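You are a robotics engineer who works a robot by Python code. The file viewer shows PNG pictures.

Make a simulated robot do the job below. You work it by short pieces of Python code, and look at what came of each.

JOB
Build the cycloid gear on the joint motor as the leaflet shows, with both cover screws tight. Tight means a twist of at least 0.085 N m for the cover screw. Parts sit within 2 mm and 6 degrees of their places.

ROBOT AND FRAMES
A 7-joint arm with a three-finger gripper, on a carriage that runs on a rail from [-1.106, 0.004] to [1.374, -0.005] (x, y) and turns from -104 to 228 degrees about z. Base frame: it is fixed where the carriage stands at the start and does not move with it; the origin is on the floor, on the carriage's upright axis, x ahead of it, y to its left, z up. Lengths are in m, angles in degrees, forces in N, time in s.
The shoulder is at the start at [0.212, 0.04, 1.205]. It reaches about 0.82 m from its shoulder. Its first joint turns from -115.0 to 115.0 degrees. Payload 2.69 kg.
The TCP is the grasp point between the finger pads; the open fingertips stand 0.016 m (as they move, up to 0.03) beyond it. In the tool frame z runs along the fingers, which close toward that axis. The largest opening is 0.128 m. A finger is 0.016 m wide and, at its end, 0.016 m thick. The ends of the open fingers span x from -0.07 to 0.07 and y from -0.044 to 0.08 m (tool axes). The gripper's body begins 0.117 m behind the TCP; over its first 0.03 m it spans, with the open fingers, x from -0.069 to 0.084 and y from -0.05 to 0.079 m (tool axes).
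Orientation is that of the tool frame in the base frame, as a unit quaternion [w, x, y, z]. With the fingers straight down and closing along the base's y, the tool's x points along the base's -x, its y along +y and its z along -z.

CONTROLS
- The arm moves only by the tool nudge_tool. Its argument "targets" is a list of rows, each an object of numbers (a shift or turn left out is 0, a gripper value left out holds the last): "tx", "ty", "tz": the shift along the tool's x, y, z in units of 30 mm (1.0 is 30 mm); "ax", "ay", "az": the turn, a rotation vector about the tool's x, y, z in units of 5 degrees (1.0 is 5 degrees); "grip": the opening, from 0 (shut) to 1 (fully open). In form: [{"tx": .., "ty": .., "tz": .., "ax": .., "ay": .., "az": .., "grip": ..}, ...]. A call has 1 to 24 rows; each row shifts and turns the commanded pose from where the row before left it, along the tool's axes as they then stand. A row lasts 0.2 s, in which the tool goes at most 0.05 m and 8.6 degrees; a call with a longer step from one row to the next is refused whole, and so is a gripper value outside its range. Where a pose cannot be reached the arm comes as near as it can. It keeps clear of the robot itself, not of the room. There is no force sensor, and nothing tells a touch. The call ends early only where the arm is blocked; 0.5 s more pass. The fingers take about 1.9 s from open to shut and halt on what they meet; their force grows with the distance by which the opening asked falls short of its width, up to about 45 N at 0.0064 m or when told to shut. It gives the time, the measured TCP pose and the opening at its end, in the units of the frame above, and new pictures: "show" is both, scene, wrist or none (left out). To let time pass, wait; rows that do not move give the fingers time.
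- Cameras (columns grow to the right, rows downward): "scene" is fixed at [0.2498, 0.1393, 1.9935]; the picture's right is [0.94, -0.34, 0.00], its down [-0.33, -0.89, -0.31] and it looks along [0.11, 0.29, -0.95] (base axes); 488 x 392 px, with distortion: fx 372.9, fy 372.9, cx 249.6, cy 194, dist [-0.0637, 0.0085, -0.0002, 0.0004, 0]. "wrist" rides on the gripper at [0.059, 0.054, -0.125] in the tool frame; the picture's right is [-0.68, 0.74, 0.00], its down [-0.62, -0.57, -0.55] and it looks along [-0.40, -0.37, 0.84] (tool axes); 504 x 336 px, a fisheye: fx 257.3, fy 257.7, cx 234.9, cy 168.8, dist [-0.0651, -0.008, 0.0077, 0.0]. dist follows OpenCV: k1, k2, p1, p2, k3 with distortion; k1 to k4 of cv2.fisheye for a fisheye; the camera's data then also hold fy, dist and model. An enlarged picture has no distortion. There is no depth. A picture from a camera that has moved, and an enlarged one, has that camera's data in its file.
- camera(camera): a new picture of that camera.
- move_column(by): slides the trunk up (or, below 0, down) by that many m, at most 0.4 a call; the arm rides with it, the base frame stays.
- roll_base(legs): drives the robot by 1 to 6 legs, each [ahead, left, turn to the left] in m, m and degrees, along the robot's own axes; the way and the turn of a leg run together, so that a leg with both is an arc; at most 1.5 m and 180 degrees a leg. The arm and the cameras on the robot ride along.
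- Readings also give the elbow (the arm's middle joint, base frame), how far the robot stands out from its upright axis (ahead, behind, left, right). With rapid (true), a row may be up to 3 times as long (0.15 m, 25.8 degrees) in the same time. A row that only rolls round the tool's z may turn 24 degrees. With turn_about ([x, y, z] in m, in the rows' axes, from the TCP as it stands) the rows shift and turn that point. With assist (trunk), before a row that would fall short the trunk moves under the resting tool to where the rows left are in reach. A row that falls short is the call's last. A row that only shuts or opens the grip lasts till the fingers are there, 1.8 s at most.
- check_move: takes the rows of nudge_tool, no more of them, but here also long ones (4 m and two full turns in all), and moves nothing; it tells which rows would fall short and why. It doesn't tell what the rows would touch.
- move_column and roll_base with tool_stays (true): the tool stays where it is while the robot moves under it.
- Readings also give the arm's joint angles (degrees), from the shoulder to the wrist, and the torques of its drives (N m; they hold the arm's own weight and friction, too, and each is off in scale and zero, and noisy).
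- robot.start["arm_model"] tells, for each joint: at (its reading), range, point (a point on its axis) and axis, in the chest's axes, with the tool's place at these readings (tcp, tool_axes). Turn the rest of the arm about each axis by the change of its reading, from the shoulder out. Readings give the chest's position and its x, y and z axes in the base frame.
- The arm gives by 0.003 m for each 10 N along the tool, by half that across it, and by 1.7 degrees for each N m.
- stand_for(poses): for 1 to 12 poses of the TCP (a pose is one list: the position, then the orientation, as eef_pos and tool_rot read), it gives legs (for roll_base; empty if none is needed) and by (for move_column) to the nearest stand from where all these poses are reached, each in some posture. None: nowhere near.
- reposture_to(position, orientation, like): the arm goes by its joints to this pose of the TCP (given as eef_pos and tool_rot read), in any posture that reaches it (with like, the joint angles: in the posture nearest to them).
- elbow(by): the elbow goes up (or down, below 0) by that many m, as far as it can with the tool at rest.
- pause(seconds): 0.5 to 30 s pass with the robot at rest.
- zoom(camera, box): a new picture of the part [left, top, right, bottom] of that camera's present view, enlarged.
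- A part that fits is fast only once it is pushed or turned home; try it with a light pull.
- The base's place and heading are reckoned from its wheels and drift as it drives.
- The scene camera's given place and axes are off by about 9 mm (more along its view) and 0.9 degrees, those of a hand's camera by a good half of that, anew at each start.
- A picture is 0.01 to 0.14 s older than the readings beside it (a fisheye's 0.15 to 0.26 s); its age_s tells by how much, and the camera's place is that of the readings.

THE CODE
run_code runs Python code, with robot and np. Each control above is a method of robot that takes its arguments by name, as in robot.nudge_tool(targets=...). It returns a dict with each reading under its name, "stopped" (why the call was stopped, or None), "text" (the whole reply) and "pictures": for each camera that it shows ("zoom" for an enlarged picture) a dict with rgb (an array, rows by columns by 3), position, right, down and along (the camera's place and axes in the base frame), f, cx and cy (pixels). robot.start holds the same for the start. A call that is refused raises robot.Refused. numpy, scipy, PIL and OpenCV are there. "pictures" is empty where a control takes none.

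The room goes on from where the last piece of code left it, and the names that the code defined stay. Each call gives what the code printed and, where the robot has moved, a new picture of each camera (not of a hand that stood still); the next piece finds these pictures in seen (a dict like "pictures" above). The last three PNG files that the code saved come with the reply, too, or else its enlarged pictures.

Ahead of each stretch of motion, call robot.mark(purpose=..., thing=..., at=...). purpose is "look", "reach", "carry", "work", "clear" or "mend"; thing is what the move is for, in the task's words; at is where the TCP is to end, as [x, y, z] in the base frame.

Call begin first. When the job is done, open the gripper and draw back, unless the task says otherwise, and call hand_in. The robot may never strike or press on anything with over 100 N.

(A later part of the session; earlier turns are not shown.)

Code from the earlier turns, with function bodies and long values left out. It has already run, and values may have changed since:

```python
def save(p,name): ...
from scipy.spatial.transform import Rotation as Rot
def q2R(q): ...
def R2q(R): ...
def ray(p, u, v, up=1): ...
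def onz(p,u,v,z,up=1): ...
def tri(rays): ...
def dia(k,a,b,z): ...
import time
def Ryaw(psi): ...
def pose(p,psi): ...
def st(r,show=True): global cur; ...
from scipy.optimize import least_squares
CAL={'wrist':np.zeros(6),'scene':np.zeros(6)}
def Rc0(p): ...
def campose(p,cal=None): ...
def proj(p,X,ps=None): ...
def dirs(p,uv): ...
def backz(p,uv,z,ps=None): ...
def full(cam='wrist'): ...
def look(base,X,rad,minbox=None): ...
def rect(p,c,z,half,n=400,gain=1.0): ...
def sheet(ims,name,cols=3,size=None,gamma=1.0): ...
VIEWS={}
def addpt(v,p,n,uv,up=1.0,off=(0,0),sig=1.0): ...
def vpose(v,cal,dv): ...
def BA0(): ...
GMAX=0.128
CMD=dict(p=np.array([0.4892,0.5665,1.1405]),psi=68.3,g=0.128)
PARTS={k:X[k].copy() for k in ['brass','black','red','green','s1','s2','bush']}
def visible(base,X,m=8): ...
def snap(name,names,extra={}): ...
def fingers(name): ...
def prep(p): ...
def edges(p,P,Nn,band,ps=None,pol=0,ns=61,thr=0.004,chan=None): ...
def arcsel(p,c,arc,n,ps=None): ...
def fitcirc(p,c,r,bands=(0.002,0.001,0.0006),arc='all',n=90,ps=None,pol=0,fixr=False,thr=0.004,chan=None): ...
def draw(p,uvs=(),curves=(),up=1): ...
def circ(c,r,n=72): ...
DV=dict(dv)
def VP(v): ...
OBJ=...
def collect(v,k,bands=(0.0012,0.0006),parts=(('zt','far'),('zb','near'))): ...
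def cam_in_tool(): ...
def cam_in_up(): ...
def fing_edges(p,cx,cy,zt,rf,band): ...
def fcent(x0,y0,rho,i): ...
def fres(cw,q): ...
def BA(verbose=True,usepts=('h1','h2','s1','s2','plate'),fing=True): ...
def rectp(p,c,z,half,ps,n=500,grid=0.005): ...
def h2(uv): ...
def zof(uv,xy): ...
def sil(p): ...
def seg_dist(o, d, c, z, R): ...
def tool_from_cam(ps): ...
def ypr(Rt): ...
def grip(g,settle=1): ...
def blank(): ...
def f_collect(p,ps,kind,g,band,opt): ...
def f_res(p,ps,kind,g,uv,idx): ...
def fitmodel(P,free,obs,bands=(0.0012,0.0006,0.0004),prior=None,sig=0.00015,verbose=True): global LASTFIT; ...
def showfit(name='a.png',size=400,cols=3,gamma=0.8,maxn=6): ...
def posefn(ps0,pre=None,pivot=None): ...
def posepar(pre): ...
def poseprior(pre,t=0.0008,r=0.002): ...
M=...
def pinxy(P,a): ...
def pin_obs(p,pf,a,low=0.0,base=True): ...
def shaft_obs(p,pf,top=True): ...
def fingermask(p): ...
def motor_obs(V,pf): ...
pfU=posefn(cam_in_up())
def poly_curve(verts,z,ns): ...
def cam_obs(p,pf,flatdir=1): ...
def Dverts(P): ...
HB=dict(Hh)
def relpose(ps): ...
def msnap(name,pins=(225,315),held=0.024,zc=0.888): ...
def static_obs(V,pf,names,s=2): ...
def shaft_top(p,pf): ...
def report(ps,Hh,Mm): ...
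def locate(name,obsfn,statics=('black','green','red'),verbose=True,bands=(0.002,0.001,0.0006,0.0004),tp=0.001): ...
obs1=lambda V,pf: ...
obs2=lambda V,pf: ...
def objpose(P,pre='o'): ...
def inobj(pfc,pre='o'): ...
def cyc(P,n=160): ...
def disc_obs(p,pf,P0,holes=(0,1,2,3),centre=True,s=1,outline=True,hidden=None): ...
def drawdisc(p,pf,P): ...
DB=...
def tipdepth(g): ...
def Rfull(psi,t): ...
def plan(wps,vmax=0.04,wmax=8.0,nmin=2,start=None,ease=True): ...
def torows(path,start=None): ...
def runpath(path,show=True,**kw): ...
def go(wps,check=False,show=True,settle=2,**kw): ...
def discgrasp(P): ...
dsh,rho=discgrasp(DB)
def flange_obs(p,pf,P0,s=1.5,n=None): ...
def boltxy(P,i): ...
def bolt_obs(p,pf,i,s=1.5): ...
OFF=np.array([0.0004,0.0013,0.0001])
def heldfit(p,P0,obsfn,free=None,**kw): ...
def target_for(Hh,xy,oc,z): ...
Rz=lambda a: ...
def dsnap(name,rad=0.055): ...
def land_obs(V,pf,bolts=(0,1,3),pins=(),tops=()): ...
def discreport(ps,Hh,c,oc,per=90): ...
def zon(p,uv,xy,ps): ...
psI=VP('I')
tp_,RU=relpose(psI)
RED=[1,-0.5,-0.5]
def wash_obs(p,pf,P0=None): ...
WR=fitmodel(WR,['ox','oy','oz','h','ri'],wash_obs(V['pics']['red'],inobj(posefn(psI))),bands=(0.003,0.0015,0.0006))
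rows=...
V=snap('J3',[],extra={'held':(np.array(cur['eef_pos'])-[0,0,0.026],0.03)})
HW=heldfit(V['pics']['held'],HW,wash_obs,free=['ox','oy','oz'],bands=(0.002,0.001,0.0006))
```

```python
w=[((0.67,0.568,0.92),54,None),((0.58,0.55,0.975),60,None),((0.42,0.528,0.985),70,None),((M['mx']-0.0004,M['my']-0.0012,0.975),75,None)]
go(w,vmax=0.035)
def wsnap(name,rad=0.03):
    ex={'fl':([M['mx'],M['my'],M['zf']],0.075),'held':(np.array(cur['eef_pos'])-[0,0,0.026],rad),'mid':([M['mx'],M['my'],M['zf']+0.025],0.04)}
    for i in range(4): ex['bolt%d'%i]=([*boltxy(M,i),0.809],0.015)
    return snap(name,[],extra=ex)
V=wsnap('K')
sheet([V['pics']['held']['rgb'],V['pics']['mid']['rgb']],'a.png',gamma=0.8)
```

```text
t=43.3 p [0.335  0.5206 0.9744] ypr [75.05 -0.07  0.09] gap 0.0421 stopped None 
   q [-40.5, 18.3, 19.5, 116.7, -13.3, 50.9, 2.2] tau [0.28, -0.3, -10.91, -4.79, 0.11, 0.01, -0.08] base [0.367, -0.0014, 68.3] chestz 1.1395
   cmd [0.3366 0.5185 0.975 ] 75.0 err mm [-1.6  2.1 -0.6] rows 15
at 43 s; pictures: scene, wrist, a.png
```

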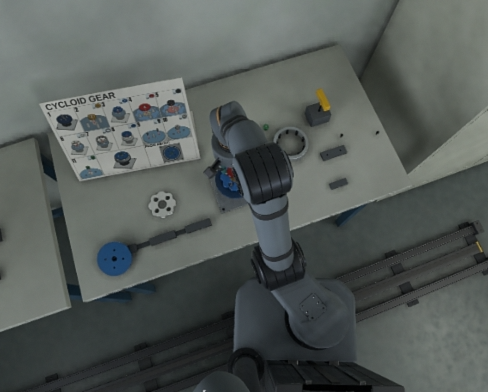

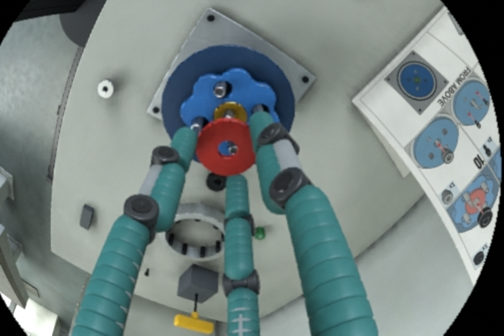

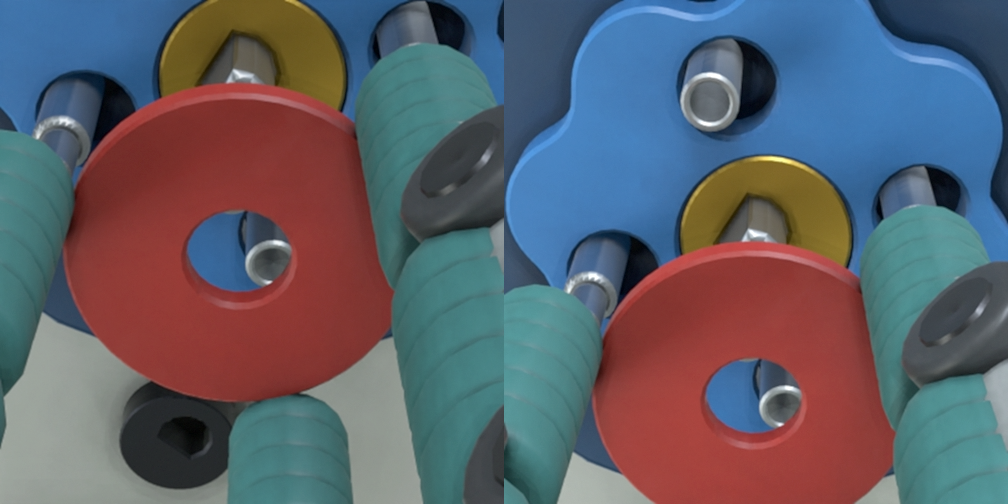

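```python
def top_obs(p,pf,a,chan=(1,0,0),pol=-1,s=1):
    if a==0: return [(p,pf,'arc',lambda P:(P['mx'],P['my'],P['zf']+P['hsh'],P['rsh']),dict(arc=(-75,75),pol=pol,n=16,chan=list(chan),s=s))]
    if a in(45,225): return [(p,pf,'arc',lambda P:(*pinxy(P,a),P['zf']+P['hs'],P['rp']),dict(arc='far',pol=pol,chan=list(chan),s=s))]
    return [(p,pf,'arc',lambda P:(*pinxy(P,a),P['zf']+P['ht'],P['rt']),dict(arc='far',pol=pol,n=16,chan=list(chan),s=s))]
cM=np.array([M['mx'],M['my'],0])
ps=locate('K',lambda V,pf:land_obs(V,pf)+top_obs(V['pics']['mid'],pf,225),statics=('bush',))
HW=heldfit(V['pics']['held'],HW,wash_obs,free=['ox','oy','oz'],bands=(0.001,0.0006))
d,da,hz,tl=discreport(ps,HW,cM,0)
go([(CMD['p']+d+[0,0,-0.012],None,None),(CMD['p']+d+[0,0,-(hz-0.028)],None,None)],vmax=0.012)
V=wsnap('K2')
ps=locate('K2',lambda V,pf:land_obs(V,pf,bolts=(0,1))+top_obs(V['pics']['mid'],pf,225)+top_obs(V['pics']['mid'],pf,0,chan=(0,0,1)),statics=('bush',))
showfit('b.png',size=300,cols=4,maxn=4)
HW=heldfit(V['pics']['held'],HW,wash_obs,free=['ox','oy','oz'],bands=(0.001,0.0006))
d,da,hz,tl=discreport(ps,HW,cM,0)
```

```text
ex=-1.11(0.13) ey=1.84(0.10) ez=0.02(0.11) ea=-6.42(0.69) eb=0.37(0.80) ec=-1.38(0.45) | med res mm 0.077 n 196
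ox=-0.11(0.06) oy=-0.12(0.08) oz=-25.97(0.17) | med res mm 0.044 n 109
tool [0.335  0.5211 0.9748] need mm [ 1.89 -1.22] deg 15.15 bottom over flange 70.18 tilt corr deg [ 0.23 -0.06]
t=44.7 p [0.338  0.5187 0.9333] ypr [74.89 -0.16  0.02] gap 0.0421 stopped None 
   q [-41.0, 19.5, 25.3, 120.1, -10.3, 40.0, 4.7] tau [-0.03, -0.17, -11.8, -4.23, -0.02, 0.07, -0.04] base [0.367, -0.0014, 68.3] chestz 1.1395
   cmd [0.3385 0.5173 0.9328] 75.0 err mm [-0.5  1.4  0.5] rows 7
ex=-1.34(0.07) ey=0.37(0.08) ez=-0.74(0.11) ea=-3.41(0.77) eb=-1.52(0.75) ec=-1.77(0.77) | med res mm 0.096 n 177
ox=-0.24(0.06) oy=0.17(0.08) oz=-25.40(0.17) | med res mm 0.042 n 101
tool [0.337  0.5195 0.932 ] need mm [0.13 0.33] deg 15.16 bottom over flange 27.99 tilt corr deg [-0.04  0.07]
at 45 s; pictures: scene, wrist, b.png
```

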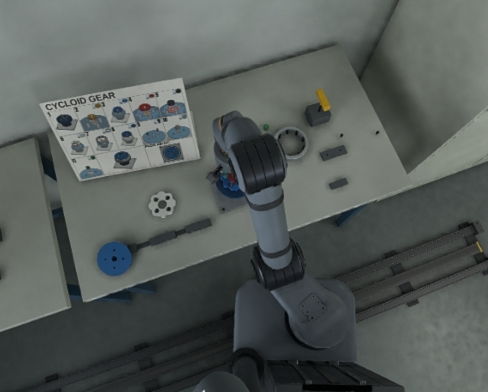

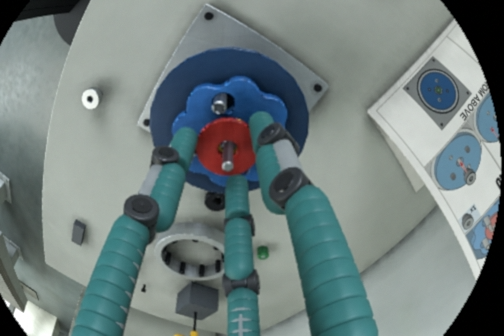

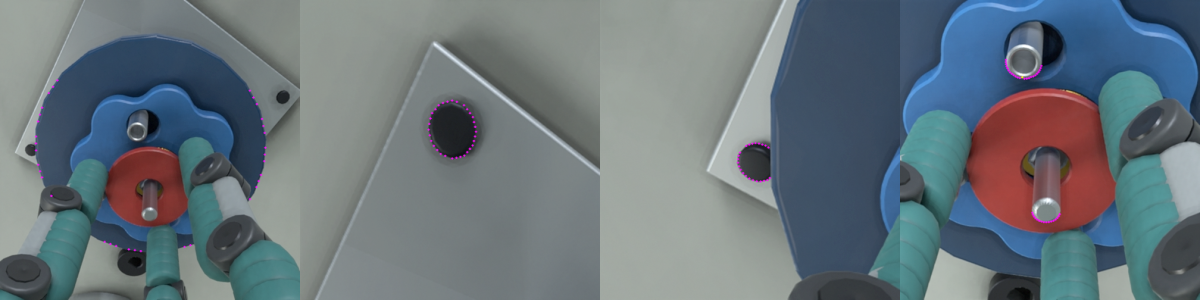

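```python
go([(CMD['p']+[0.0001,0.0002,-0.003],None,None)],vmax=0.002,settle=1)
robot.mark(purpose='clear',thing='red spacer washer',at=[0.337,0.52,0.97])
grip(0.048,settle=2)
V=wsnap('K3')
sheet([V['pics']['mid']['rgb']],'a.png',gamma=0.8)
```

```text
t=45.6 p [0.3395 0.5191 0.9288] ypr [75.05 -0.16  0.02] gap 0.0421 stopped None 
   q [-41.0, 19.5, 25.6, 120.3, -10.0, 39.3, 4.6] tau [0.08, -0.25, -10.85, -4.13, -0.09, -0.1, 0.0] base [0.367, -0.0014, 68.3] chestz 1.1395
   cmd [0.3386 0.5175 0.9298] 75.0 err mm [ 0.9  1.6 -1. ] rows 4
t=46.6 p [0.3395 0.5192 0.9287] ypr [75.05 -0.16  0.02] gap 0.0478 stopped None 
   q [-41.0, 19.5, 25.6, 120.3, -10.1, 39.3, 4.6] tau [-0.01, -0.07, -11.67, -4.08, 0.03, -0.05, -0.02] base [0.367, -0.0014, 68.3] chestz 1.1395
at 47 s; pictures: scene, wrist, a.png
```

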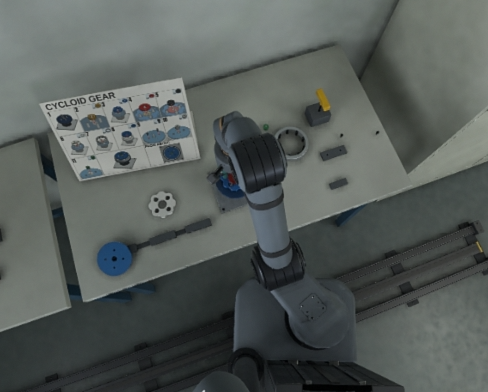

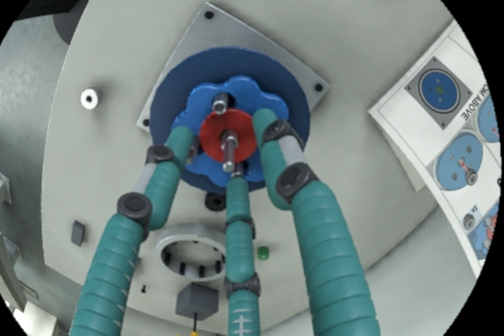

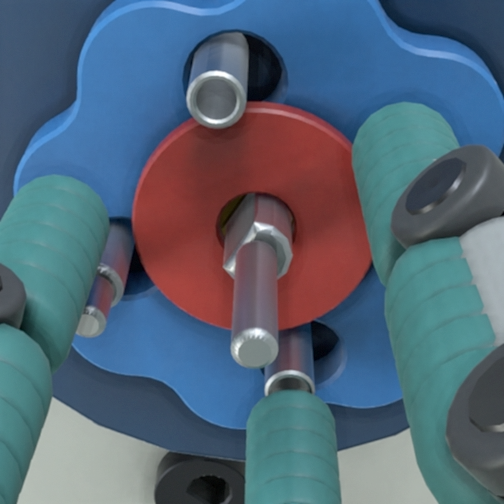

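```python
ps=locate('K3',lambda V,pf:land_obs(V,pf,bolts=(0,1))+top_obs(V['pics']['mid'],pf,225)+top_obs(V['pics']['mid'],pf,0,chan=(1,0,0))+top_obs(V['pics']['mid'],pf,315),statics=('bush',))
Q=fitmodel(dict(WR,ox=M['mx'],oy=M['my'],oz=M['zf']+0.0137),['ox','oy','oz'],wash_obs(V['pics']['mid'],inobj(posefn(ps)))[:2],bands=(0.0015,0.0006)); print('washer top over flange',1000*(Q['oz']-M['zf']))
sb=full('scene'); pr=look(sb,[0.56,0.585,0.82],0.075)
PARTS['ring']=np.array([0.56,0.585,0.825]); V['pics']['ring']=look(V['base'],PARTS['ring'],0.075)
o=OBJ['black']
sheet([rectp(VIEWS['D']['pics']['black'],o['c'],o['zt'],0.016,VP('D'),n=400,grid=0.004),rectp(VIEWS['V1']['pics']['black'],o['c'],o['zt'],0.016,VP('V1'),n=400,grid=0.004)],'a.png',gamma=0.45)
sheet([rectp(pr,[0.56,0.585],0.8255,0.08,VP('S'),n=480,grid=0.01),rectp(V['pics']['ring'],[0.56,0.585],0.8255,0.08,ps,n=480,grid=0.01)],'b.png',gamma=0.8)
```

```text
ex=0.14(0.07) ey=0.28(0.07) ez=-0.16(0.10) ea=-7.11(0.66) eb=0.69(0.75) ec=-2.90(0.60) | med res mm 0.070 n 181
ox=336.31(0.08) oy=519.60(0.05) oz=890.07(0.16) | med res mm 0.038 n 77
washer top over flange 14.952927449280008
at 47 s; pictures: a.png, b.png
```

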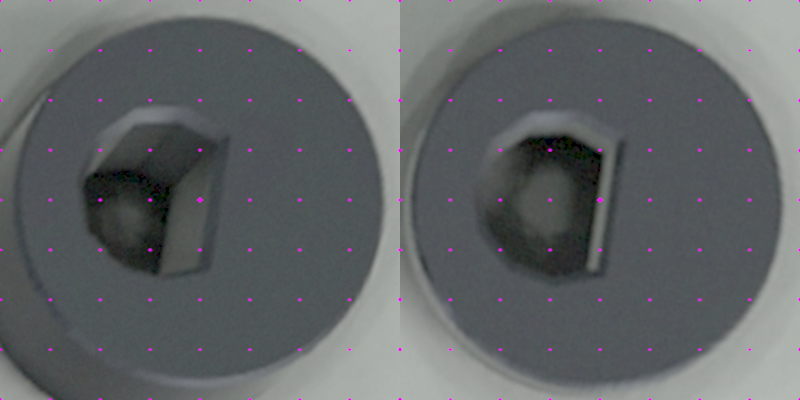

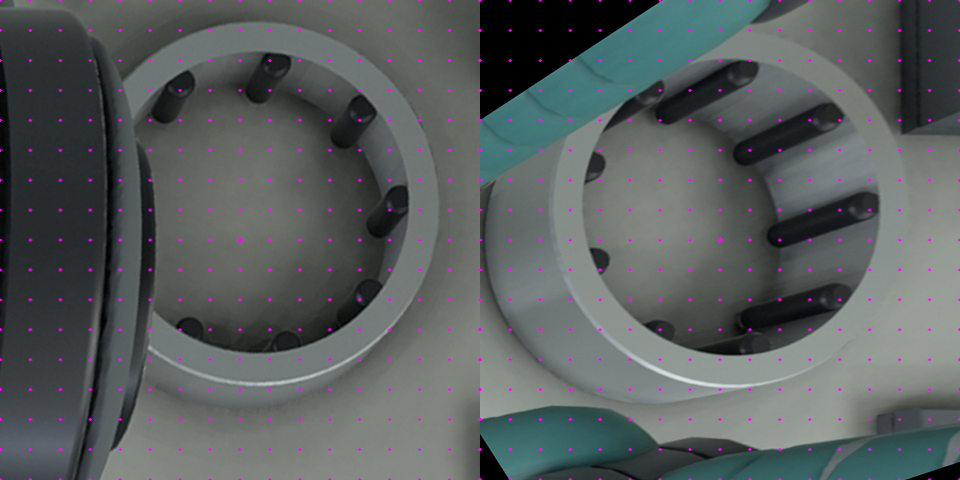

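```python
PARTS['black']=np.r_[OBJ['black']['c'],0.808]; PARTS['ring']=np.array([0.566,0.597,0.82])
hov=np.r_[OBJ['black']['c'],0.856]-OFF
robot.mark(purpose='reach',thing='black cam',at=[0.4563,0.5744,0.833])
w=[((0.3386,0.5175,0.972),85,None),((0.42,0.56,0.965),115,0.042),(hov+[0,0,0.05],142,None),(hov,151.6,None)]
go(w,vmax=0.035)
V=snap('L',['black','green','ring']); DV['L']=np.zeros(6); psL=VP('L')
def cyl_obs(p,pf,pol=0,chan=None,s=1):
    return [(p,pf,'arc',lambda P:(P['x'],P['y'],P['zt'],P['r']),dict(arc='far',n=50,pol=pol,chan=chan,s=s)),(p,pf,'arc',lambda P:(P['x'],P['y'],P['zt']-P['h'],P['r']),dict(arc='near',n=50,pol=pol,chan=chan,s=s))]
Q=fitmodel(dict(x=o['c'][0],y=o['c'][1],zt=0.81,h=0.0097,r=0.01475),['x','y','zt'],cyl_obs(V['pics']['black'],posefn(psL),pol=1),bands=(0.003,0.0015,0.0006))
tp_,RU=relpose(psL); rel=np.array([Q['x'],Q['y'],Q['zt']])-tp_; print(rel)
sheet([V['pics']['black']['rgb']],'a.png',gamma=0.5)
```

```text
t=49.4 p [0.4558 0.5741 0.8545] ypr [151.65   0.     0.  ] gap 0.0421 stopped None 
   q [-16.9, 3.7, 44.0, 107.1, -8.5, 33.4, -78.6] tau [-0.29, 0.13, -14.08, -3.86, -0.1, 0.06, 0.02] base [0.367, -0.0014, 68.3] chestz 1.1395
   cmd [0.4559 0.5731 0.8559] 151.6 err mm [-0.1  1.  -1.4] rows 13
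x=456.26(0.05) y=574.57(0.11) zt=810.92(0.23) | med res mm 0.079 n 100
[ 0.0003 -0.0007 -0.0446]
at 49 s; pictures: scene, wrist, a.png
```

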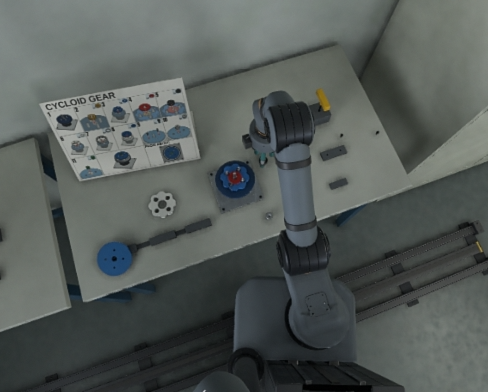

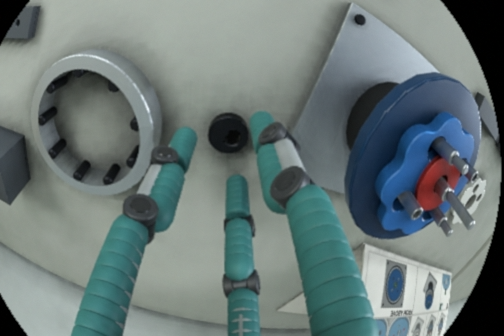

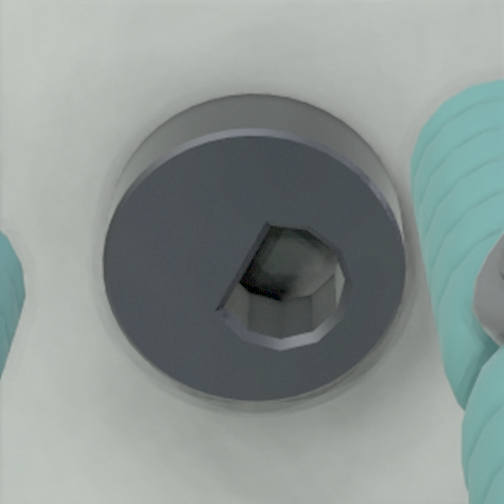

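```python
b=V['base']
V['pics']['side']=look(b,[M['mx'],M['my'],M['zf']+0.025],0.035); V['pics']['fl']=look(b,[M['mx'],M['my'],M['zf']],0.065)
V['pics']['bolt1']=look(b,[*boltxy(M,1),0.809],0.015)
go([(CMD['p']+[0.0003,-0.0007,-0.0218],None,None)],vmax=0.01,settle=1)
grip(0.026,settle=2)
V=snap('L2',['black'])
HK=dict(HB,ph=np.radians(-7.7-151.6),zt=-0.0226); HK.update(hx=-0.003*np.cos(HK['ph']),hy=-0.003*np.sin(HK['ph']))
HK=fitmodel(HK,['hx','hy','ph','zt'],cam_obs(V['pics']['black'],pfU,flatdir=-1),prior=dict(ph=0.1),bands=(0.0012,0.0007,0.0005)); print(np.degrees(HK['ph']))
showfit(size=500,gamma=0.5)
sheet([VIEWS['L']['pics']['side']['rgb']],'b.png',gamma=0.8)
```

```text
t=50.5 p [0.4553 0.5741 0.8343] ypr [151.51   0.     0.  ] gap 0.0421 stopped None 
   q [-17.0, 3.8, 47.1, 107.3, -7.6, 29.6, -77.6] tau [-0.15, -0.28, -14.01, -3.71, 0.07, -0.11, 0.04] base [0.367, -0.0014, 68.3] chestz 1.1395
   cmd [0.4562 0.5724 0.8341] 151.6 err mm [-0.9  1.7  0.2] rows 5
t=51.9 p [0.4552 0.5741 0.8343] ypr [151.51   0.     0.  ] gap 0.0297 stopped None 
   q [-17.0, 3.8, 47.1, 107.3, -7.5, 29.6, -77.6] tau [0.16, 0.04, -14.47, -3.51, -0.03, -0.04, -0.02] base [0.367, -0.0014, 68.3] chestz 1.1395
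hx=3.34(0.08) hy=0.40(0.08) ph=-2789.16(10.69) zt=-24.58(0.19) | med res mm 0.030 n 115
-159.80685379259688
at 52 s; pictures: scene, wrist, a.png, b.png
```

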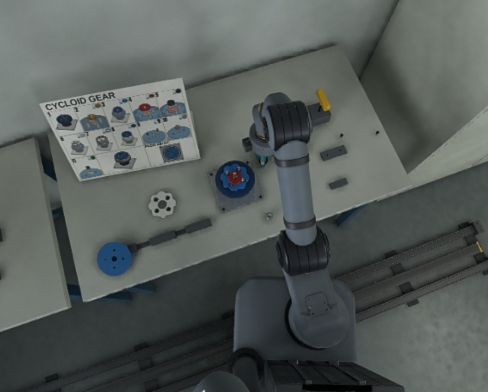

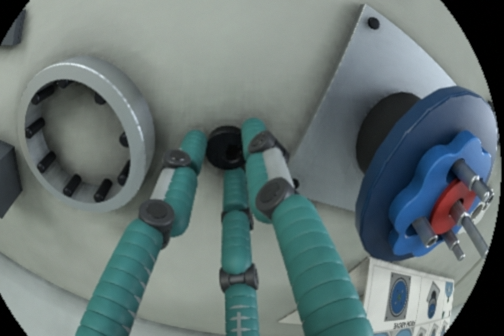

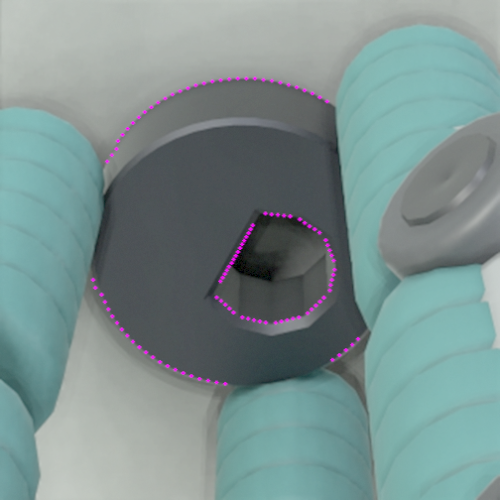

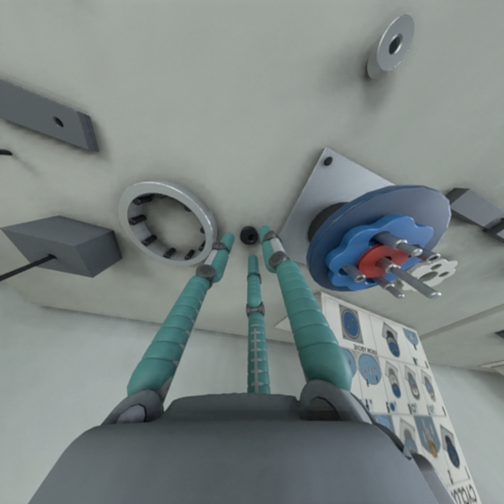

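```python
psi=(np.degrees(M['th'])-90-np.degrees(HK['ph']))%360; tp=cM-Rz(psi)@[HK['hx'],HK['hy'],0]; print(psi,tp)
robot.mark(purpose='carry',thing='black cam',at=[float(tp[0]),float(tp[1]),0.93])
w=[((0.455,0.572,0.90),135,None),((0.43,0.558,0.965),110,None),((0.38,0.535,0.985),85,None),((tp[0]-0.0002,tp[1]-0.0016,0.978),psi,None)]
go(w,vmax=0.035)
V=wsnap('M',rad=0.022)
ps=locate('M',lambda V,pf:land_obs(V,pf)+top_obs(V['pics']['mid'],pf,225),statics=('bush',))
HK=fitmodel(HK,['hx','hy','ph','zt'],cam_obs(V['pics']['held'],pfU,flatdir=-1),prior=dict(ph=0.1),bands=(0.0012,0.0007,0.0005))
d,da,hole=report(ps,HK,M); showfit(size=400,gamma=0.6)
```

```text
69.52644014846729 [0.3362 0.5164 0.    ]
t=54.9 p [0.3364 0.5159 0.9777] ypr [69.73  0.03  0.16] gap 0.0297 stopped None 
   q [-42.0, 20.6, 19.1, 116.6, -13.5, 51.6, 6.3] tau [0.58, -0.56, -10.69, -5.19, 0.07, 0.05, -0.05] base [0.367, -0.0014, 68.3] chestz 1.1398
   cmd [0.336  0.5148 0.978 ] 69.53 err mm [ 0.4  1.1 -0.3] rows 14
ex=-0.11(0.13) ey=0.97(0.10) ez=0.10(0.10) ea=-4.91(0.64) eb=1.87(0.83) ec=-2.36(0.42) | med res mm 0.069 n 197
hx=3.28(0.09) hy=0.57(0.09) ph=-2771.43(11.63) zt=-24.14(0.22) | med res mm 0.043 n 116
tool [0.3358 0.5186 0.978 ] [69.5557  0.4022  0.0098] need mm [ 0.6305 -1.9821  0.    ] deg -1.0455359514513702 bottom over flange 69.00453062843515
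at 55 s; pictures: scene, wrist, a.png
```

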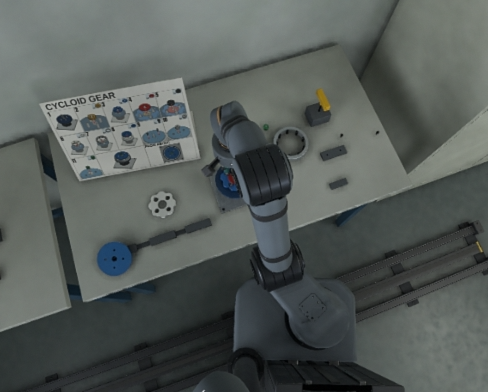

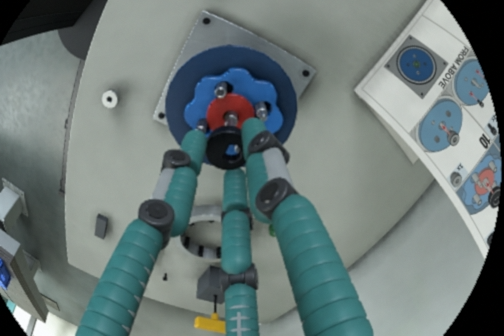

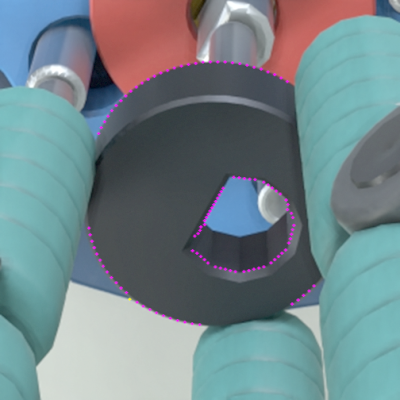

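```python
def viewobs(v,pf):
    V=VIEWS[v]; pc=V['pics']; P0=dict(M,**posepar(v)); o=[]
    if v=='D': return motor_obs(V,pf)+flange_obs(pc['motor'],pf,P0)
    if v in('E','E2'): return pin_obs(pc['p225'],pf,225)+pin_obs(pc['p315'],pf,315)+shaft_top(pc['held'],pf)
    if v=='E4': return pin_obs(pc['p225'],pf,225)+pin_obs(pc['p315'],pf,315)+shaft_top(pc['sh'],pf)+flange_obs(pc['fl'],pf,P0)+bolt_obs(pc['bolt0'],pf,0)+bolt_obs(pc['bolt1'],pf,1)
    o=flange_obs(pc['fl'],pf,P0); bl={'H':(0,1,3),'H2':(0,1),'H3':(0,1),'K':(0,1,3),'K2':(0,3),'K3':(0,3),'M':(0,1,3)}[v]
    for i in bl:
        if 'bolt%d'%i in pc: o+=bolt_obs(pc['bolt%d'%i],pf,i)
    if v=='H': o+=pin_obs(pc['held'],pf,225)+top_obs(pc['held'],pf,45)
    if v in('H2','H3'):
        for a in (135,315,225): o+=top_obs(pc['held'],pf,a)
    if v in('K','K2','K3','M'): o+=top_obs(pc['mid'],pf,225)
    if v=='K2': o+=top_obs(pc['mid'],pf,0,chan=(0,0,1))
    if v=='K3': o+=top_obs(pc['mid'],pf,0)+top_obs(pc['mid'],pf,315)
    return o
vs=['D','E','E2','E4','H','H2','H3','K','K2','K3','M']; P=dict(M); pri={}; obs=[]; PF={}
for v in vs:
    DVv=np.zeros(6); ps0=vpose(v,CAL['wrist'],DVv); t0,_=relpose(ps0); PF[v]=posefn(ps0,v,pivot=t0); P.update(posepar(v)); pri.update(poseprior(v,0.0008,0.002))
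    psk=VIEWS[v].get('ps',VP(v)); Rr=psk[1]@ps0[1].T; rv=Rot.from_matrix(Rr).as_rotvec(); tt=psk[0]-(t0+Rr@(ps0[0]-t0))
    P.update({v+k:float(x) for k,x in zip('xyzabc',np.r_[tt,rv])}); obs+=viewobs(v,PF[v])
def fitmodel2(P,free,obs,bands,prior,mean,sig=0.00015):
    P=dict(P)
    for band in bands:
        D=[]
        for p,pf,kind,gf,opt in obs:
            uv,idx=f_collect(p,pf(P),kind,gf(P),band*opt.get('bs',1),opt)
            if len(uv)>=3: D.append((p,pf,kind,gf,opt,uv,idx))
        def f(x,sep=False):
            Q=dict(P); Q.update(zip(free,x)); r=[]; cache={}
            for p,pf,kind,gf,opt,uv,idx in D:
                if id(pf) not in cache: cache[id(pf)]=pf(Q)
                r.append(f_res(p,cache[id(pf)],kind,gf(Q),uv,idx)/(sig*opt.get('s',1)))
            if sep: return r
            pr=np.array([(Q[k]-mean.get(k,0))/prior.get(k,0.02) for k in free]); r.append(np.tile(pr/2,4)); return np.concatenate(r)
        s=least_squares(f,[P[k] for k in free],loss='cauchy',x_scale=0.001,max_nfev=25); P.update(zip(free,map(float,s.x)))
    rs=f(s.x,True); print('med',1000*sig*np.median(abs(np.concatenate(rs))))
    global LASTFIT; LASTFIT=(P,D,rs); return P
mk=['mx','my','th','zf','Rp','rp','hs','ht','rt','hsh','rsh','Rf','dzf','Rb','db','hb','rb']
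t0=time.time(); P=fitmodel2(P,mk+[k for v in vs for k in posepar(v)],obs,(0.0006,0.0004),dict(pri,dzf=0.002),M); print(time.time()-t0)
print({k:round(1000*P[k],2) for k in mk})
for v in vs: print(v,[round(1000*P[v+k],1) for k in 'xyzabc'])
blank()
```

```text
med 0.026026864382197507
25.122089624404907
{'mx': 336.51, 'my': 518.8, 'th': -4.13, 'zf': 878.68, 'Rp': 27.14, 'rp': 4.46, 'hs': 23.36, 'ht': 33.94, 'rt': 2.98, 'hsh': 50.75, 'rsh': 3.37, 'Rf': 62.92, 'dzf': -1.6, 'Rb': 90.69, 'db': 64.45, 'hb': 2.18, 'rb': 4.26}
D [0.3, -0.3, -0.9, 0.6, -1.4, -2.9]
E [0.1, -0.3, 0.3, 0.1, 1.0, 0.5]
E2 [-1.0, 0.5, -0.5, 0.4, 0.1, 1.3]
E4 [-1.2, -1.4, 0.9, 0.9, 2.6, 0.8]
H [0.7, 0.3, 0.4, 2.4, 4.9, -2.1]
H2 [-1.3, 0.2, -0.1, 1.5, 1.3, 1.2]
H3 [1.2, -0.0, 0.4, -0.5, -0.7, -0.3]
K [-0.2, 1.1, -0.3, -2.2, 0.9, 0.5]
K2 [-0.6, 0.0, -0.4, 0.3, -0.5, 0.3]
K3 [0.6, -0.8, 0.5, 1.9, 0.4, 0.1]
M [0.9, 0.2, -0.3, -1.0, 2.7, -0.5]
at 55 s; pictures: a.png
```

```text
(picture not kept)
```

```python
P2=dict(P); sc=0.0276/P['Rp']
for k in ['Rp','rp','hs','ht','rt','hsh','rsh','Rf','Rb','db','hb','rb']: P2[k]=P[k]*sc
P2['zf']=0.8755
P2=fitmodel2(P2,[k for v in vs for k in posepar(v)]+['mx','my','zf'],obs,(0.0012,),dict(pri),M)
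P2=fitmodel2(P2,[k for k in mk if k!='Rp']+[k for v in vs for k in posepar(v)],obs,(0.0005,),dict(pri,dzf=0.002),M)
print({k:round(1000*P2[k],2) for k in mk})
for v in vs: print(v,[round(1000*P2[v+k],1) for k in 'xyzabc'])
```

```text
med 0.0503840227000163
med 0.03163818756628796
{'mx': 337.21, 'my': 519.74, 'th': -4.26, 'zf': 875.55, 'Rp': 27.6, 'rp': 4.54, 'hs': 23.55, 'ht': 34.49, 'rt': 3.04, 'hsh': 51.57, 'rsh': 3.43, 'Rf': 63.99, 'dzf': -1.74, 'Rb': 92.08, 'db': 65.29, 'hb': 2.19, 'rb': 4.33}
D [0.9, -0.6, -0.3, 0.5, -1.7, -2.5]
E [0.6, -0.8, 0.2, -0.0, 1.0, 0.8]
E2 [-0.4, 0.1, -0.6, 0.3, 0.2, 1.6]
E4 [-0.5, -1.8, 0.7, 1.8, 2.6, 0.8]
H [0.4, 0.4, 0.8, 2.8, 4.4, -2.2]
H2 [-1.4, 0.4, -0.5, 1.3, 1.8, 1.0]
H3 [1.2, 0.1, -0.1, -1.2, 0.2, -0.6]
K [-0.7, 1.2, 0.1, -0.8, 0.1, 0.4]
K2 [-1.0, 0.3, -0.6, 0.6, -0.9, 0.3]
K3 [0.2, -0.5, 0.3, 2.2, -0.0, -0.0]
M [0.4, 0.4, 0.1, 0.1, 2.1, -0.6]
at 55 s; pictures: none, as the robot has not moved
```

```python
M.update({k:P2[k] for k in mk}); cM=np.array([M['mx'],M['my'],0])
for v in vs: VIEWS[v]['ps']=PF[v](P2)
d,da,hole=report(VIEWS['M']['ps'],HK,M)
hz=hole[2]-0.0004-M['zf']
go([(CMD['p']+d+[0,-0.0004,-0.010],CMD['psi']+da*0.7,None),(CMD['p']+d+[0,-0.0004,-(hz-0.0265)],None,None)],vmax=0.012)
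V=wsnap('M2',rad=0.022)
obs3=lambda V,pf:land_obs(V,pf,bolts=(0,3))+top_obs(V['pics']['mid'],pf,225)+top_obs(V['pics']['held'],pf,0)
ps=locate('M2',obs3,statics=()); showfit('a.png',size=300,cols=5,maxn=5)
HK=fitmodel(HK,['hx','hy','ph','zt'],cam_obs(V['pics']['held'],pfU,flatdir=-1),prior=dict(ph=0.1),bands=(0.0007,0.0005))
d,da,hole=report(ps,HK,M)
```

```text
tool [0.3363 0.518  0.978 ] [69.6591  0.1388  0.1228] need mm [ 0.4026 -1.5064  0.    ] deg -1.1123972512264686 bottom over flange 68.62527125307084
t=56.3 p [0.3363 0.5154 0.9348] ypr [68.91  0.19  0.13] gap 0.0297 stopped None 
   q [-42.8, 22.0, 24.8, 120.2, -10.3, 40.7, 9.6] tau [-0.23, -0.27, -11.77, -4.14, -0.01, -0.04, -0.04] base [0.367, -0.0014, 68.3] chestz 1.1398
   cmd [0.3364 0.5129 0.9363] 68.75 err mm [-0.1  2.5 -1.5] rows 7
ex=-0.96(0.10) ey=1.07(0.09) ez=-1.51(0.10) ea=-2.99(0.88) eb=6.44(0.88) ec=0.66(0.67) | med res mm 0.039 n 126
hx=3.20(0.08) hy=0.61(0.09) ph=-2772.27(12.91) zt=-23.96(0.20) | med res mm 0.043 n 110
tool [0.3373 0.5164 0.9349] [68.865   0.356   0.2132] need mm [-0.4728  0.2441  0.    ] deg -0.27015706635802417 bottom over flange 25.667185939205027
at 56 s; pictures: scene, wrist, a.png
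```

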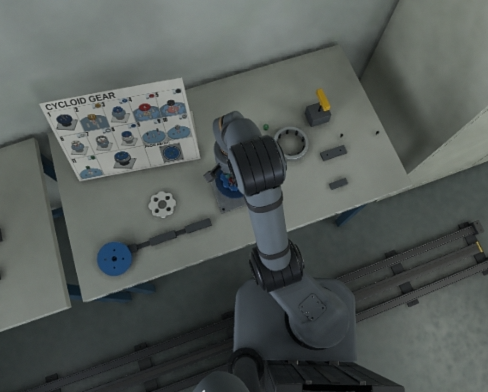

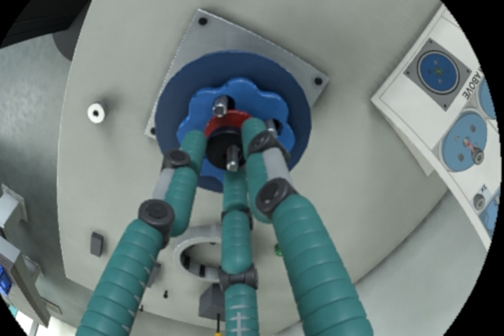

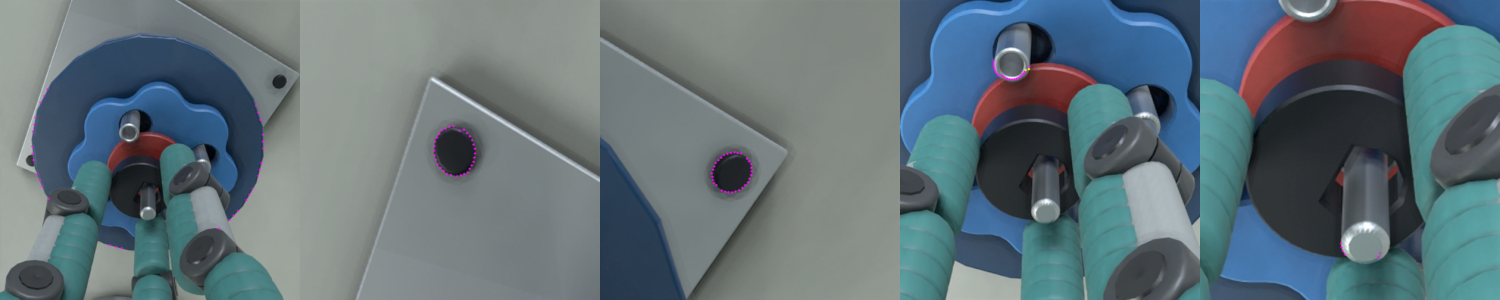

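```python
go([(CMD['p']+[-0.0004,0.0002,-0.001],CMD['psi']-0.2,None),(CMD['p']+[-0.0004,0.0002,-0.0054],None,None)],vmax=0.002)
V=wsnap('M3',rad=0.022); V['pics']['held']['nomask']=True
ps=locate('M3',obs3,statics=()); V['pics']['held']['nomask']=False
HK=fitmodel(HK,['hx','hy','ph','zt'],cam_obs(V['pics']['held'],pfU,flatdir=-1),prior=dict(ph=0.1),bands=(0.0012,0.0007,0.0005))
d,da,hole=report(ps,HK,M); sheet([V['pics']['held']['rgb']],'a.png',gamma=0.6,size=400)
```

```text
t=57.6 p [0.3358 0.5162 0.9303] ypr [68.4  -0.06  0.09] gap 0.0297 stopped None 
   q [-43.0, 22.2, 25.6, 120.4, -10.1, 39.5, 10.6] tau [-0.5, -0.57, -11.65, -3.62, 0.18, 0.07, -0.01] base [0.367, -0.0014, 68.3] chestz 1.1398
   cmd [0.336  0.5131 0.9309] 68.55 err mm [-0.2  3.1 -0.6] rows 6
ex=-0.23(0.10) ey=-0.02(0.08) ez=-1.48(0.10) ea=-0.29(0.79) eb=2.14(0.92) ec=-0.60(0.65) | med res mm 0.040 n 133
hx=3.25(0.08) hy=0.54(0.09) ph=-2778.22(12.95) zt=-24.14(0.20) | med res mm 0.045 n 110
tool [0.3364 0.5166 0.9303] [68.3786  0.015   0.1472] need mm [ 0.1678 -0.1422  0.    ] deg 0.5574500709592485 bottom over flange 20.946371013806477
at 58 s; pictures: scene, wrist, a.png
```

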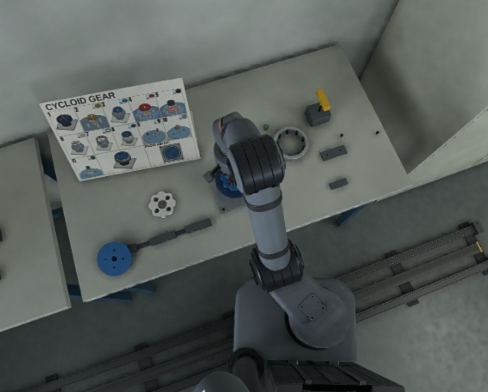

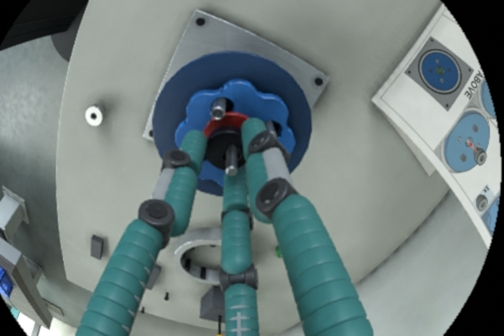

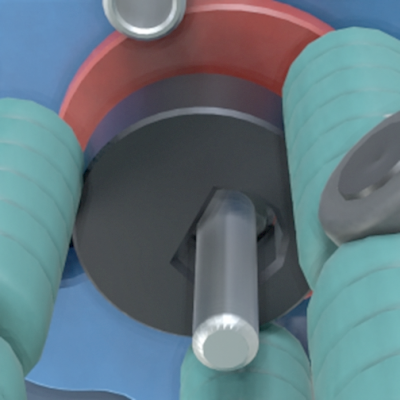

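```python
robot.mark(purpose='clear',thing='black cam',at=[0.336,0.516,0.97])
grip(0.034,settle=2)
V=wsnap('M4',rad=0.026); V['pics']['held']['nomask']=True
ps=locate('M4',obs3,statics=()); V['pics']['held']['nomask']=False
Q=fitmodel(dict(x=M['mx'],y=M['my']-0.003,zt=M['zf']+0.0238,h=0.0097,r=0.01475),['x','y','zt'],cyl_obs(V['pics']['held'],posefn(ps),pol=1),bands=(0.002,0.001,0.0006))
print('cam top',1000*(Q['zt']-M['zf']),'off',1000*(Q['x']-M['mx']),1000*(Q['y']-M['my']))
sb=full('scene'); pw=look(sb,PARTS['white'],0.055)
DW=dict(DB,ox=PARTS['white'][0],oy=PARTS['white'][1],oz=0.8095,oa=0.0,ob=0.0,oc=np.radians(28),lob=np.radians(22.5))
ims=[drawdisc(pw,inobj(posefn(VP('S'))),DW),drawdisc(VIEWS['D']['pics']['white'],inobj(posefn(VP('D'))),DW),V['pics']['held']['rgb']]
sheet(ims,'a.png',size=400,gamma=0.8)
```

```text
t=58.6 p [0.3371 0.5154 0.931 ] ypr [68.4  -0.06  0.09] gap 0.0336 stopped None 
   q [-43.1, 22.2, 25.7, 120.4, -10.1, 39.3, 10.7] tau [0.16, -0.25, -11.34, -4.14, 0.0, 0.01, -0.05] base [0.367, -0.0014, 68.3] chestz 1.1398
ex=0.01(0.08) ey=-0.61(0.05) ez=-0.72(0.09) ea=0.91(0.60) eb=0.24(0.73) ec=-0.22(0.64) | med res mm 0.034 n 133
x=337.27(0.11) y=516.81(0.05) zt=899.03(0.22) | med res mm 0.050 n 76
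cam top 23.479296334114498 off 0.05795485804949152 -2.932576168562573
at 59 s; pictures: scene, wrist, a.png
```

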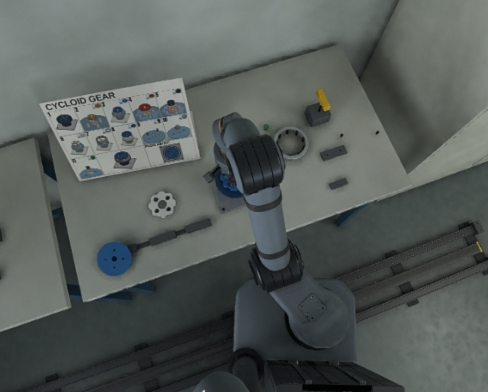

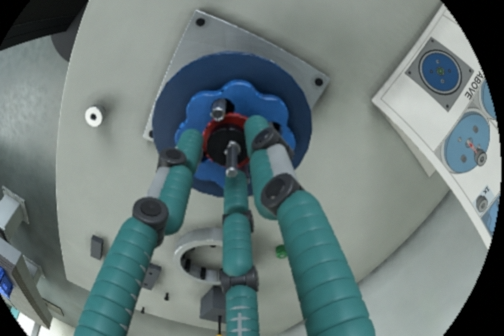

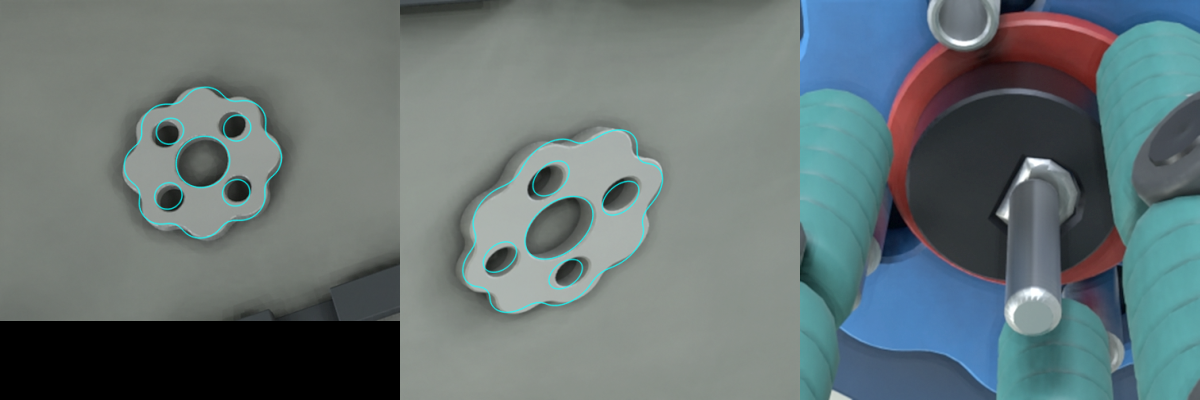

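```python
DW['oc']=np.radians(31)
DW=fitmodel(DW,['ox','oy','oz','oc'],disc_obs(pw,inobj(posefn(VP('S'))),DW,s=2)+disc_obs(VIEWS['D']['pics']['white'],inobj(posefn(VIEWS['D']['ps'])),DW),bands=(0.002,0.001,0.0006),prior=dict(oc=0.2))
avW=np.radians(112.5); t_o,Ro=objpose(DW); vdir=Ro@[np.cos(avW),np.sin(avW),0]; psiW=np.degrees(DW['oc']+avW)-90
GW=t_o-dsh*vdir+[0,0,0.0205]; print(GW,psiW)
robot.mark(purpose='reach',thing='white cycloid disc',at=[float(x) for x in GW])
hov=GW+[0,0,0.028]-OFF
w=[((0.336,0.5131,0.97),67,None),((0.24,0.522,0.975),62,0.07),((0.12,0.533,0.93),56,0.096),(hov+[0,0,0.03],psiW,None),(hov,psiW,None)]
go(w,check=True)
go(w)
V=snap('N',['white']); DV['N']=np.zeros(6); psN=VP('N')
DN=fitmodel(DW,['ox','oy','oz','oc'],disc_obs(V['pics']['white'],inobj(posefn(psN)),DW),bands=(0.004,0.002,0.001,0.0006),prior=dict(oc=0.2))
tp_,RU=relpose(psN); t_o,Ro=objpose(DN); vdir=Ro@[np.cos(avW),np.sin(avW),0]; GW=t_o-dsh*vdir+[0,0,0.0202]
print(GW-tp_,'yaw diff',np.degrees(np.arctan2(*(RU.T@vdir)[1::-1]))-90); showfit(size=400)
```

```text
ox=85.22(0.04) oy=539.80(0.03) oz=808.91(0.05) oc=591.69(0.65) | med res mm 0.030 n 493
[0.0877 0.5381 0.8294] 56.401599797102904
11 every row is in reach
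t=61.3 p [0.0864 0.5374 0.8572] ypr [56.21 -0.16  0.05] gap 0.0962 stopped None 
   q [-62.2, 11.6, 50.2, 91.3, -11.7, 44.7, 51.2] tau [-0.02, 0.4, -16.13, -4.21, 0.04, -0.15, -0.07] base [0.367, -0.0014, 68.3] chestz 1.1398
   cmd [0.0873 0.5368 0.8573] 56.4 err mm [-0.9  0.6 -0.1] rows 13
ox=87.06(0.05) oy=541.98(0.02) oz=809.16(0.08) oc=587.27(0.86) | med res mm 0.051 n 240
[ 0.0028  0.0004 -0.0269] yaw diff 0.03628225820024511
at 61 s; pictures: scene, wrist, a.png
```

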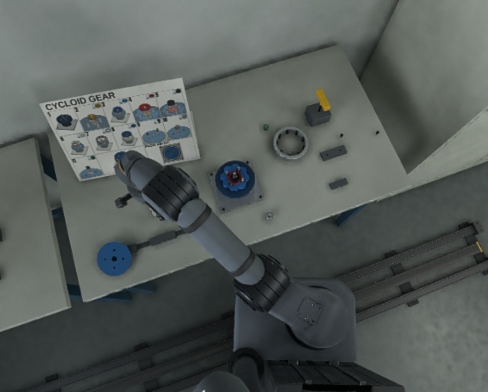

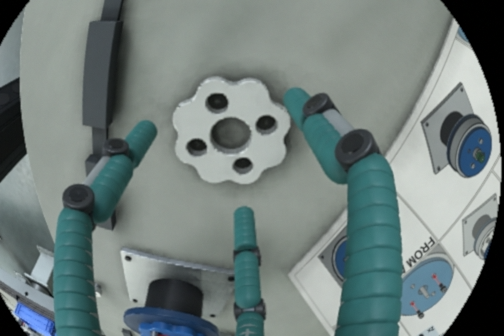

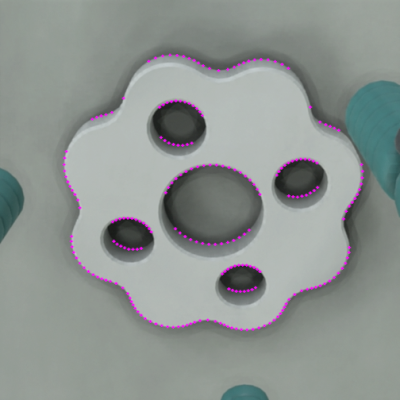

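```python
go([(CMD['p']+GW-tp_,None,None)],vmax=0.012,settle=1)
grip(0.081,settle=2)
V=snap('N2',['white'])
HD2=dict(DN,ox=0.0,oy=dsh,oz=-0.0202,oa=0.0,ob=0.0,oc=np.radians(90-112.5))
HD2=heldfit(V['pics']['white'],HD2,disc_obs,bands=(0.002,0.001,0.0006),prior=dict(oa=0.03,ob=0.03,oc=0.2))
assert 0.083<cur['finger_gap']<0.087
psi=target_for(HD2,None,np.radians(45)+M['th'],0); cW=cM+[0,-0.003,0]; tp=cW-Rz(psi)@[HD2['ox'],HD2['oy'],0]; print(psi,tp)
robot.mark(purpose='carry',thing='white cycloid disc',at=[float(tp[0]),float(tp[1]),0.919])
go([(CMD['p']+[0.003,0,0.05],None,None),((0.15,0.532,0.95),60,None),((0.25,0.522,0.985),64,None),((tp[0]-0.0002,tp[1]-0.0016+0.0008,0.976),psi,None)],vmax=0.035)
V=dsnap('O')
ps=locate('O',lambda V,pf:land_obs(V,pf),statics=())
HD2=heldfit(V['pics']['held'],HD2,disc_obs,bands=(0.001,0.0006),prior=dict(oa=0.02,ob=0.02,oc=0.2))
d,da,hz,tl=discreport(ps,HD2,cW,np.radians(45)+M['th']); showfit(size=400)
```

```text
t=62.5 p [0.0886 0.5394 0.83  ] ypr [56.21 -0.1  -0.05] gap 0.0962 stopped None 
   q [-62.0, 11.9, 54.0, 91.1, -10.5, 40.4, 52.0] tau [0.17, -0.3, -16.16, -4.14, -0.06, -0.01, -0.02] base [0.367, -0.0014, 68.3] chestz 1.1398
   cmd [0.0902 0.5372 0.8304] 56.4 err mm [-1.6  2.2 -0.4] rows 5
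t=63.9 p [0.0883 0.5393 0.8303] ypr [56.21  0.    0.  ] gap 0.0854 stopped None 
   q [-62.0, 11.9, 54.0, 91.0, -10.6, 40.6, 52.0] tau [0.01, -0.29, -16.16, -4.28, -0.04, -0.04, 0.03] base [0.367, -0.0014, 68.3] chestz 1.1398
ox=0.06(0.04) oy=2.42(0.04) oz=-20.34(0.10) oa=0.92(1.58) ob=6.77(1.64) oc=-413.76(1.02) | med res mm 0.034 n 211
68.46248887690962 [0.3394 0.5158 0.    ]
t=66.6 p [0.3402 0.5173 0.9768] ypr [68.24  0.03  0.16] gap 0.0854 stopped None 
   q [-41.4, 20.6, 19.3, 117.0, -13.3, 51.0, 7.4] tau [-0.3, -0.35, -11.34, -4.79, -0.02, -0.14, 0.01] base [0.3669, -0.0014, 68.3] chestz 1.1401
   cmd [0.3392 0.515  0.976 ] 68.46 err mm [1.  2.3 0.8] rows 13
ex=0.24(0.22) ey=0.62(0.20) ez=-0.88(0.10) ea=0.12(1.23) eb=-0.56(1.33) ec=-1.37(0.44) | med res mm 0.025 n 118
ox=0.21(0.06) oy=2.28(0.07) oz=-20.82(0.17) oa=-6.67(2.22) ob=5.47(2.24) oc=-415.65(1.43) | med res mm 0.087 n 212
tool [0.3399 0.5175 0.9758] need mm [-0.65 -1.76] deg 0.39 bottom over flange 70.41 tilt corr deg [0.4 0.2]
at 67 s; pictures: scene, wrist, a.png
```

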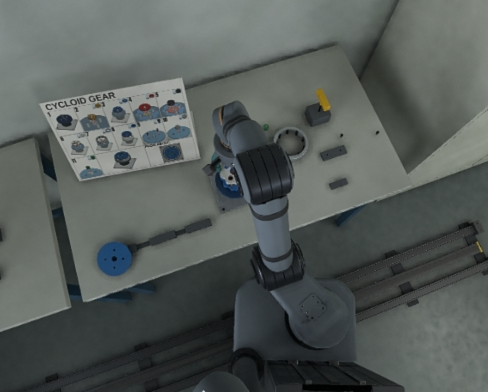

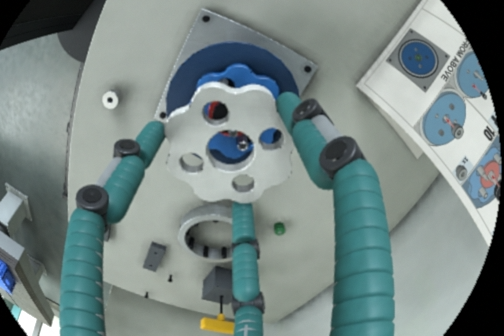

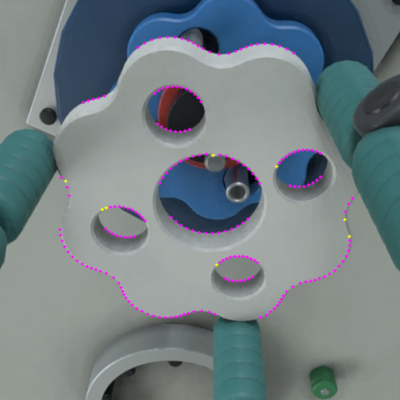

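```python
go([(CMD['p']+d+[0,0,-0.012],CMD['psi']+0.3,None,CMD['t']+tl*0.4),(CMD['p']+d+[0,0,-(hz-0.0268)],None,None)],vmax=0.012)
V=dsnap('O2')
obs4=lambda V,pf:land_obs(V,pf,bolts=(0,1,3))+top_obs(V['pics']['held'],pf,0,chan=(1,1,1),pol=0)
ps=locate('O2',obs4,statics=())
HD2=heldfit(V['pics']['held'],HD2,disc_obs,bands=(0.001,0.0006),prior=dict(oa=0.005,ob=0.005,oc=0.2))
d,da,hz,tl=discreport(ps,HD2,cW,np.radians(45)+M['th'])
p=V['pics']['held']; cu=[circ([*pinxy(M,a),M['zf']+M['ht']],M['rt']) for a in(135,315)]+[circ([*pinxy(M,a),M['zf']+M['hs']],M['rp']) for a in(45,225)]+[circ([M['mx'],M['my'],M['zf']+M['hsh']],M['rsh'])]
sheet([draw(p,curves=[proj(p,c,ps) for c in cu],up=1.5)],'a.png')
```

```text
t=68.1 p [0.3399 0.516  0.9313] ypr [68.65  0.    0.  ] gap 0.0854 stopped None 
   q [-42.3, 21.6, 25.3, 120.5, -10.1, 39.6, 10.0] tau [-0.24, -0.33, -12.07, -4.0, -0.03, 0.01, -0.01] base [0.367, -0.0014, 68.3] chestz 1.1401
   cmd [0.3386 0.5132 0.9324] 68.76 err mm [ 1.3  2.8 -1.1] rows 7
ex=-0.27(0.14) ey=-0.92(0.11) ez=1.15(0.16) ea=7.39(0.86) eb=-8.57(1.15) ec=-0.69(0.70) | med res mm 0.046 n 95
ox=0.11(0.06) oy=2.47(0.06) oz=-20.47(0.14) oa=-1.87(2.15) ob=11.43(2.09) oc=-416.13(1.39) | med res mm 0.064 n 213
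tool [0.3376 0.5157 0.9325] need mm [ 1.68 -0.13] deg -0.17 bottom over flange 27.43 tilt corr deg [0.17 0.3 ]
at 68 s; pictures: scene, wrist, a.png
```

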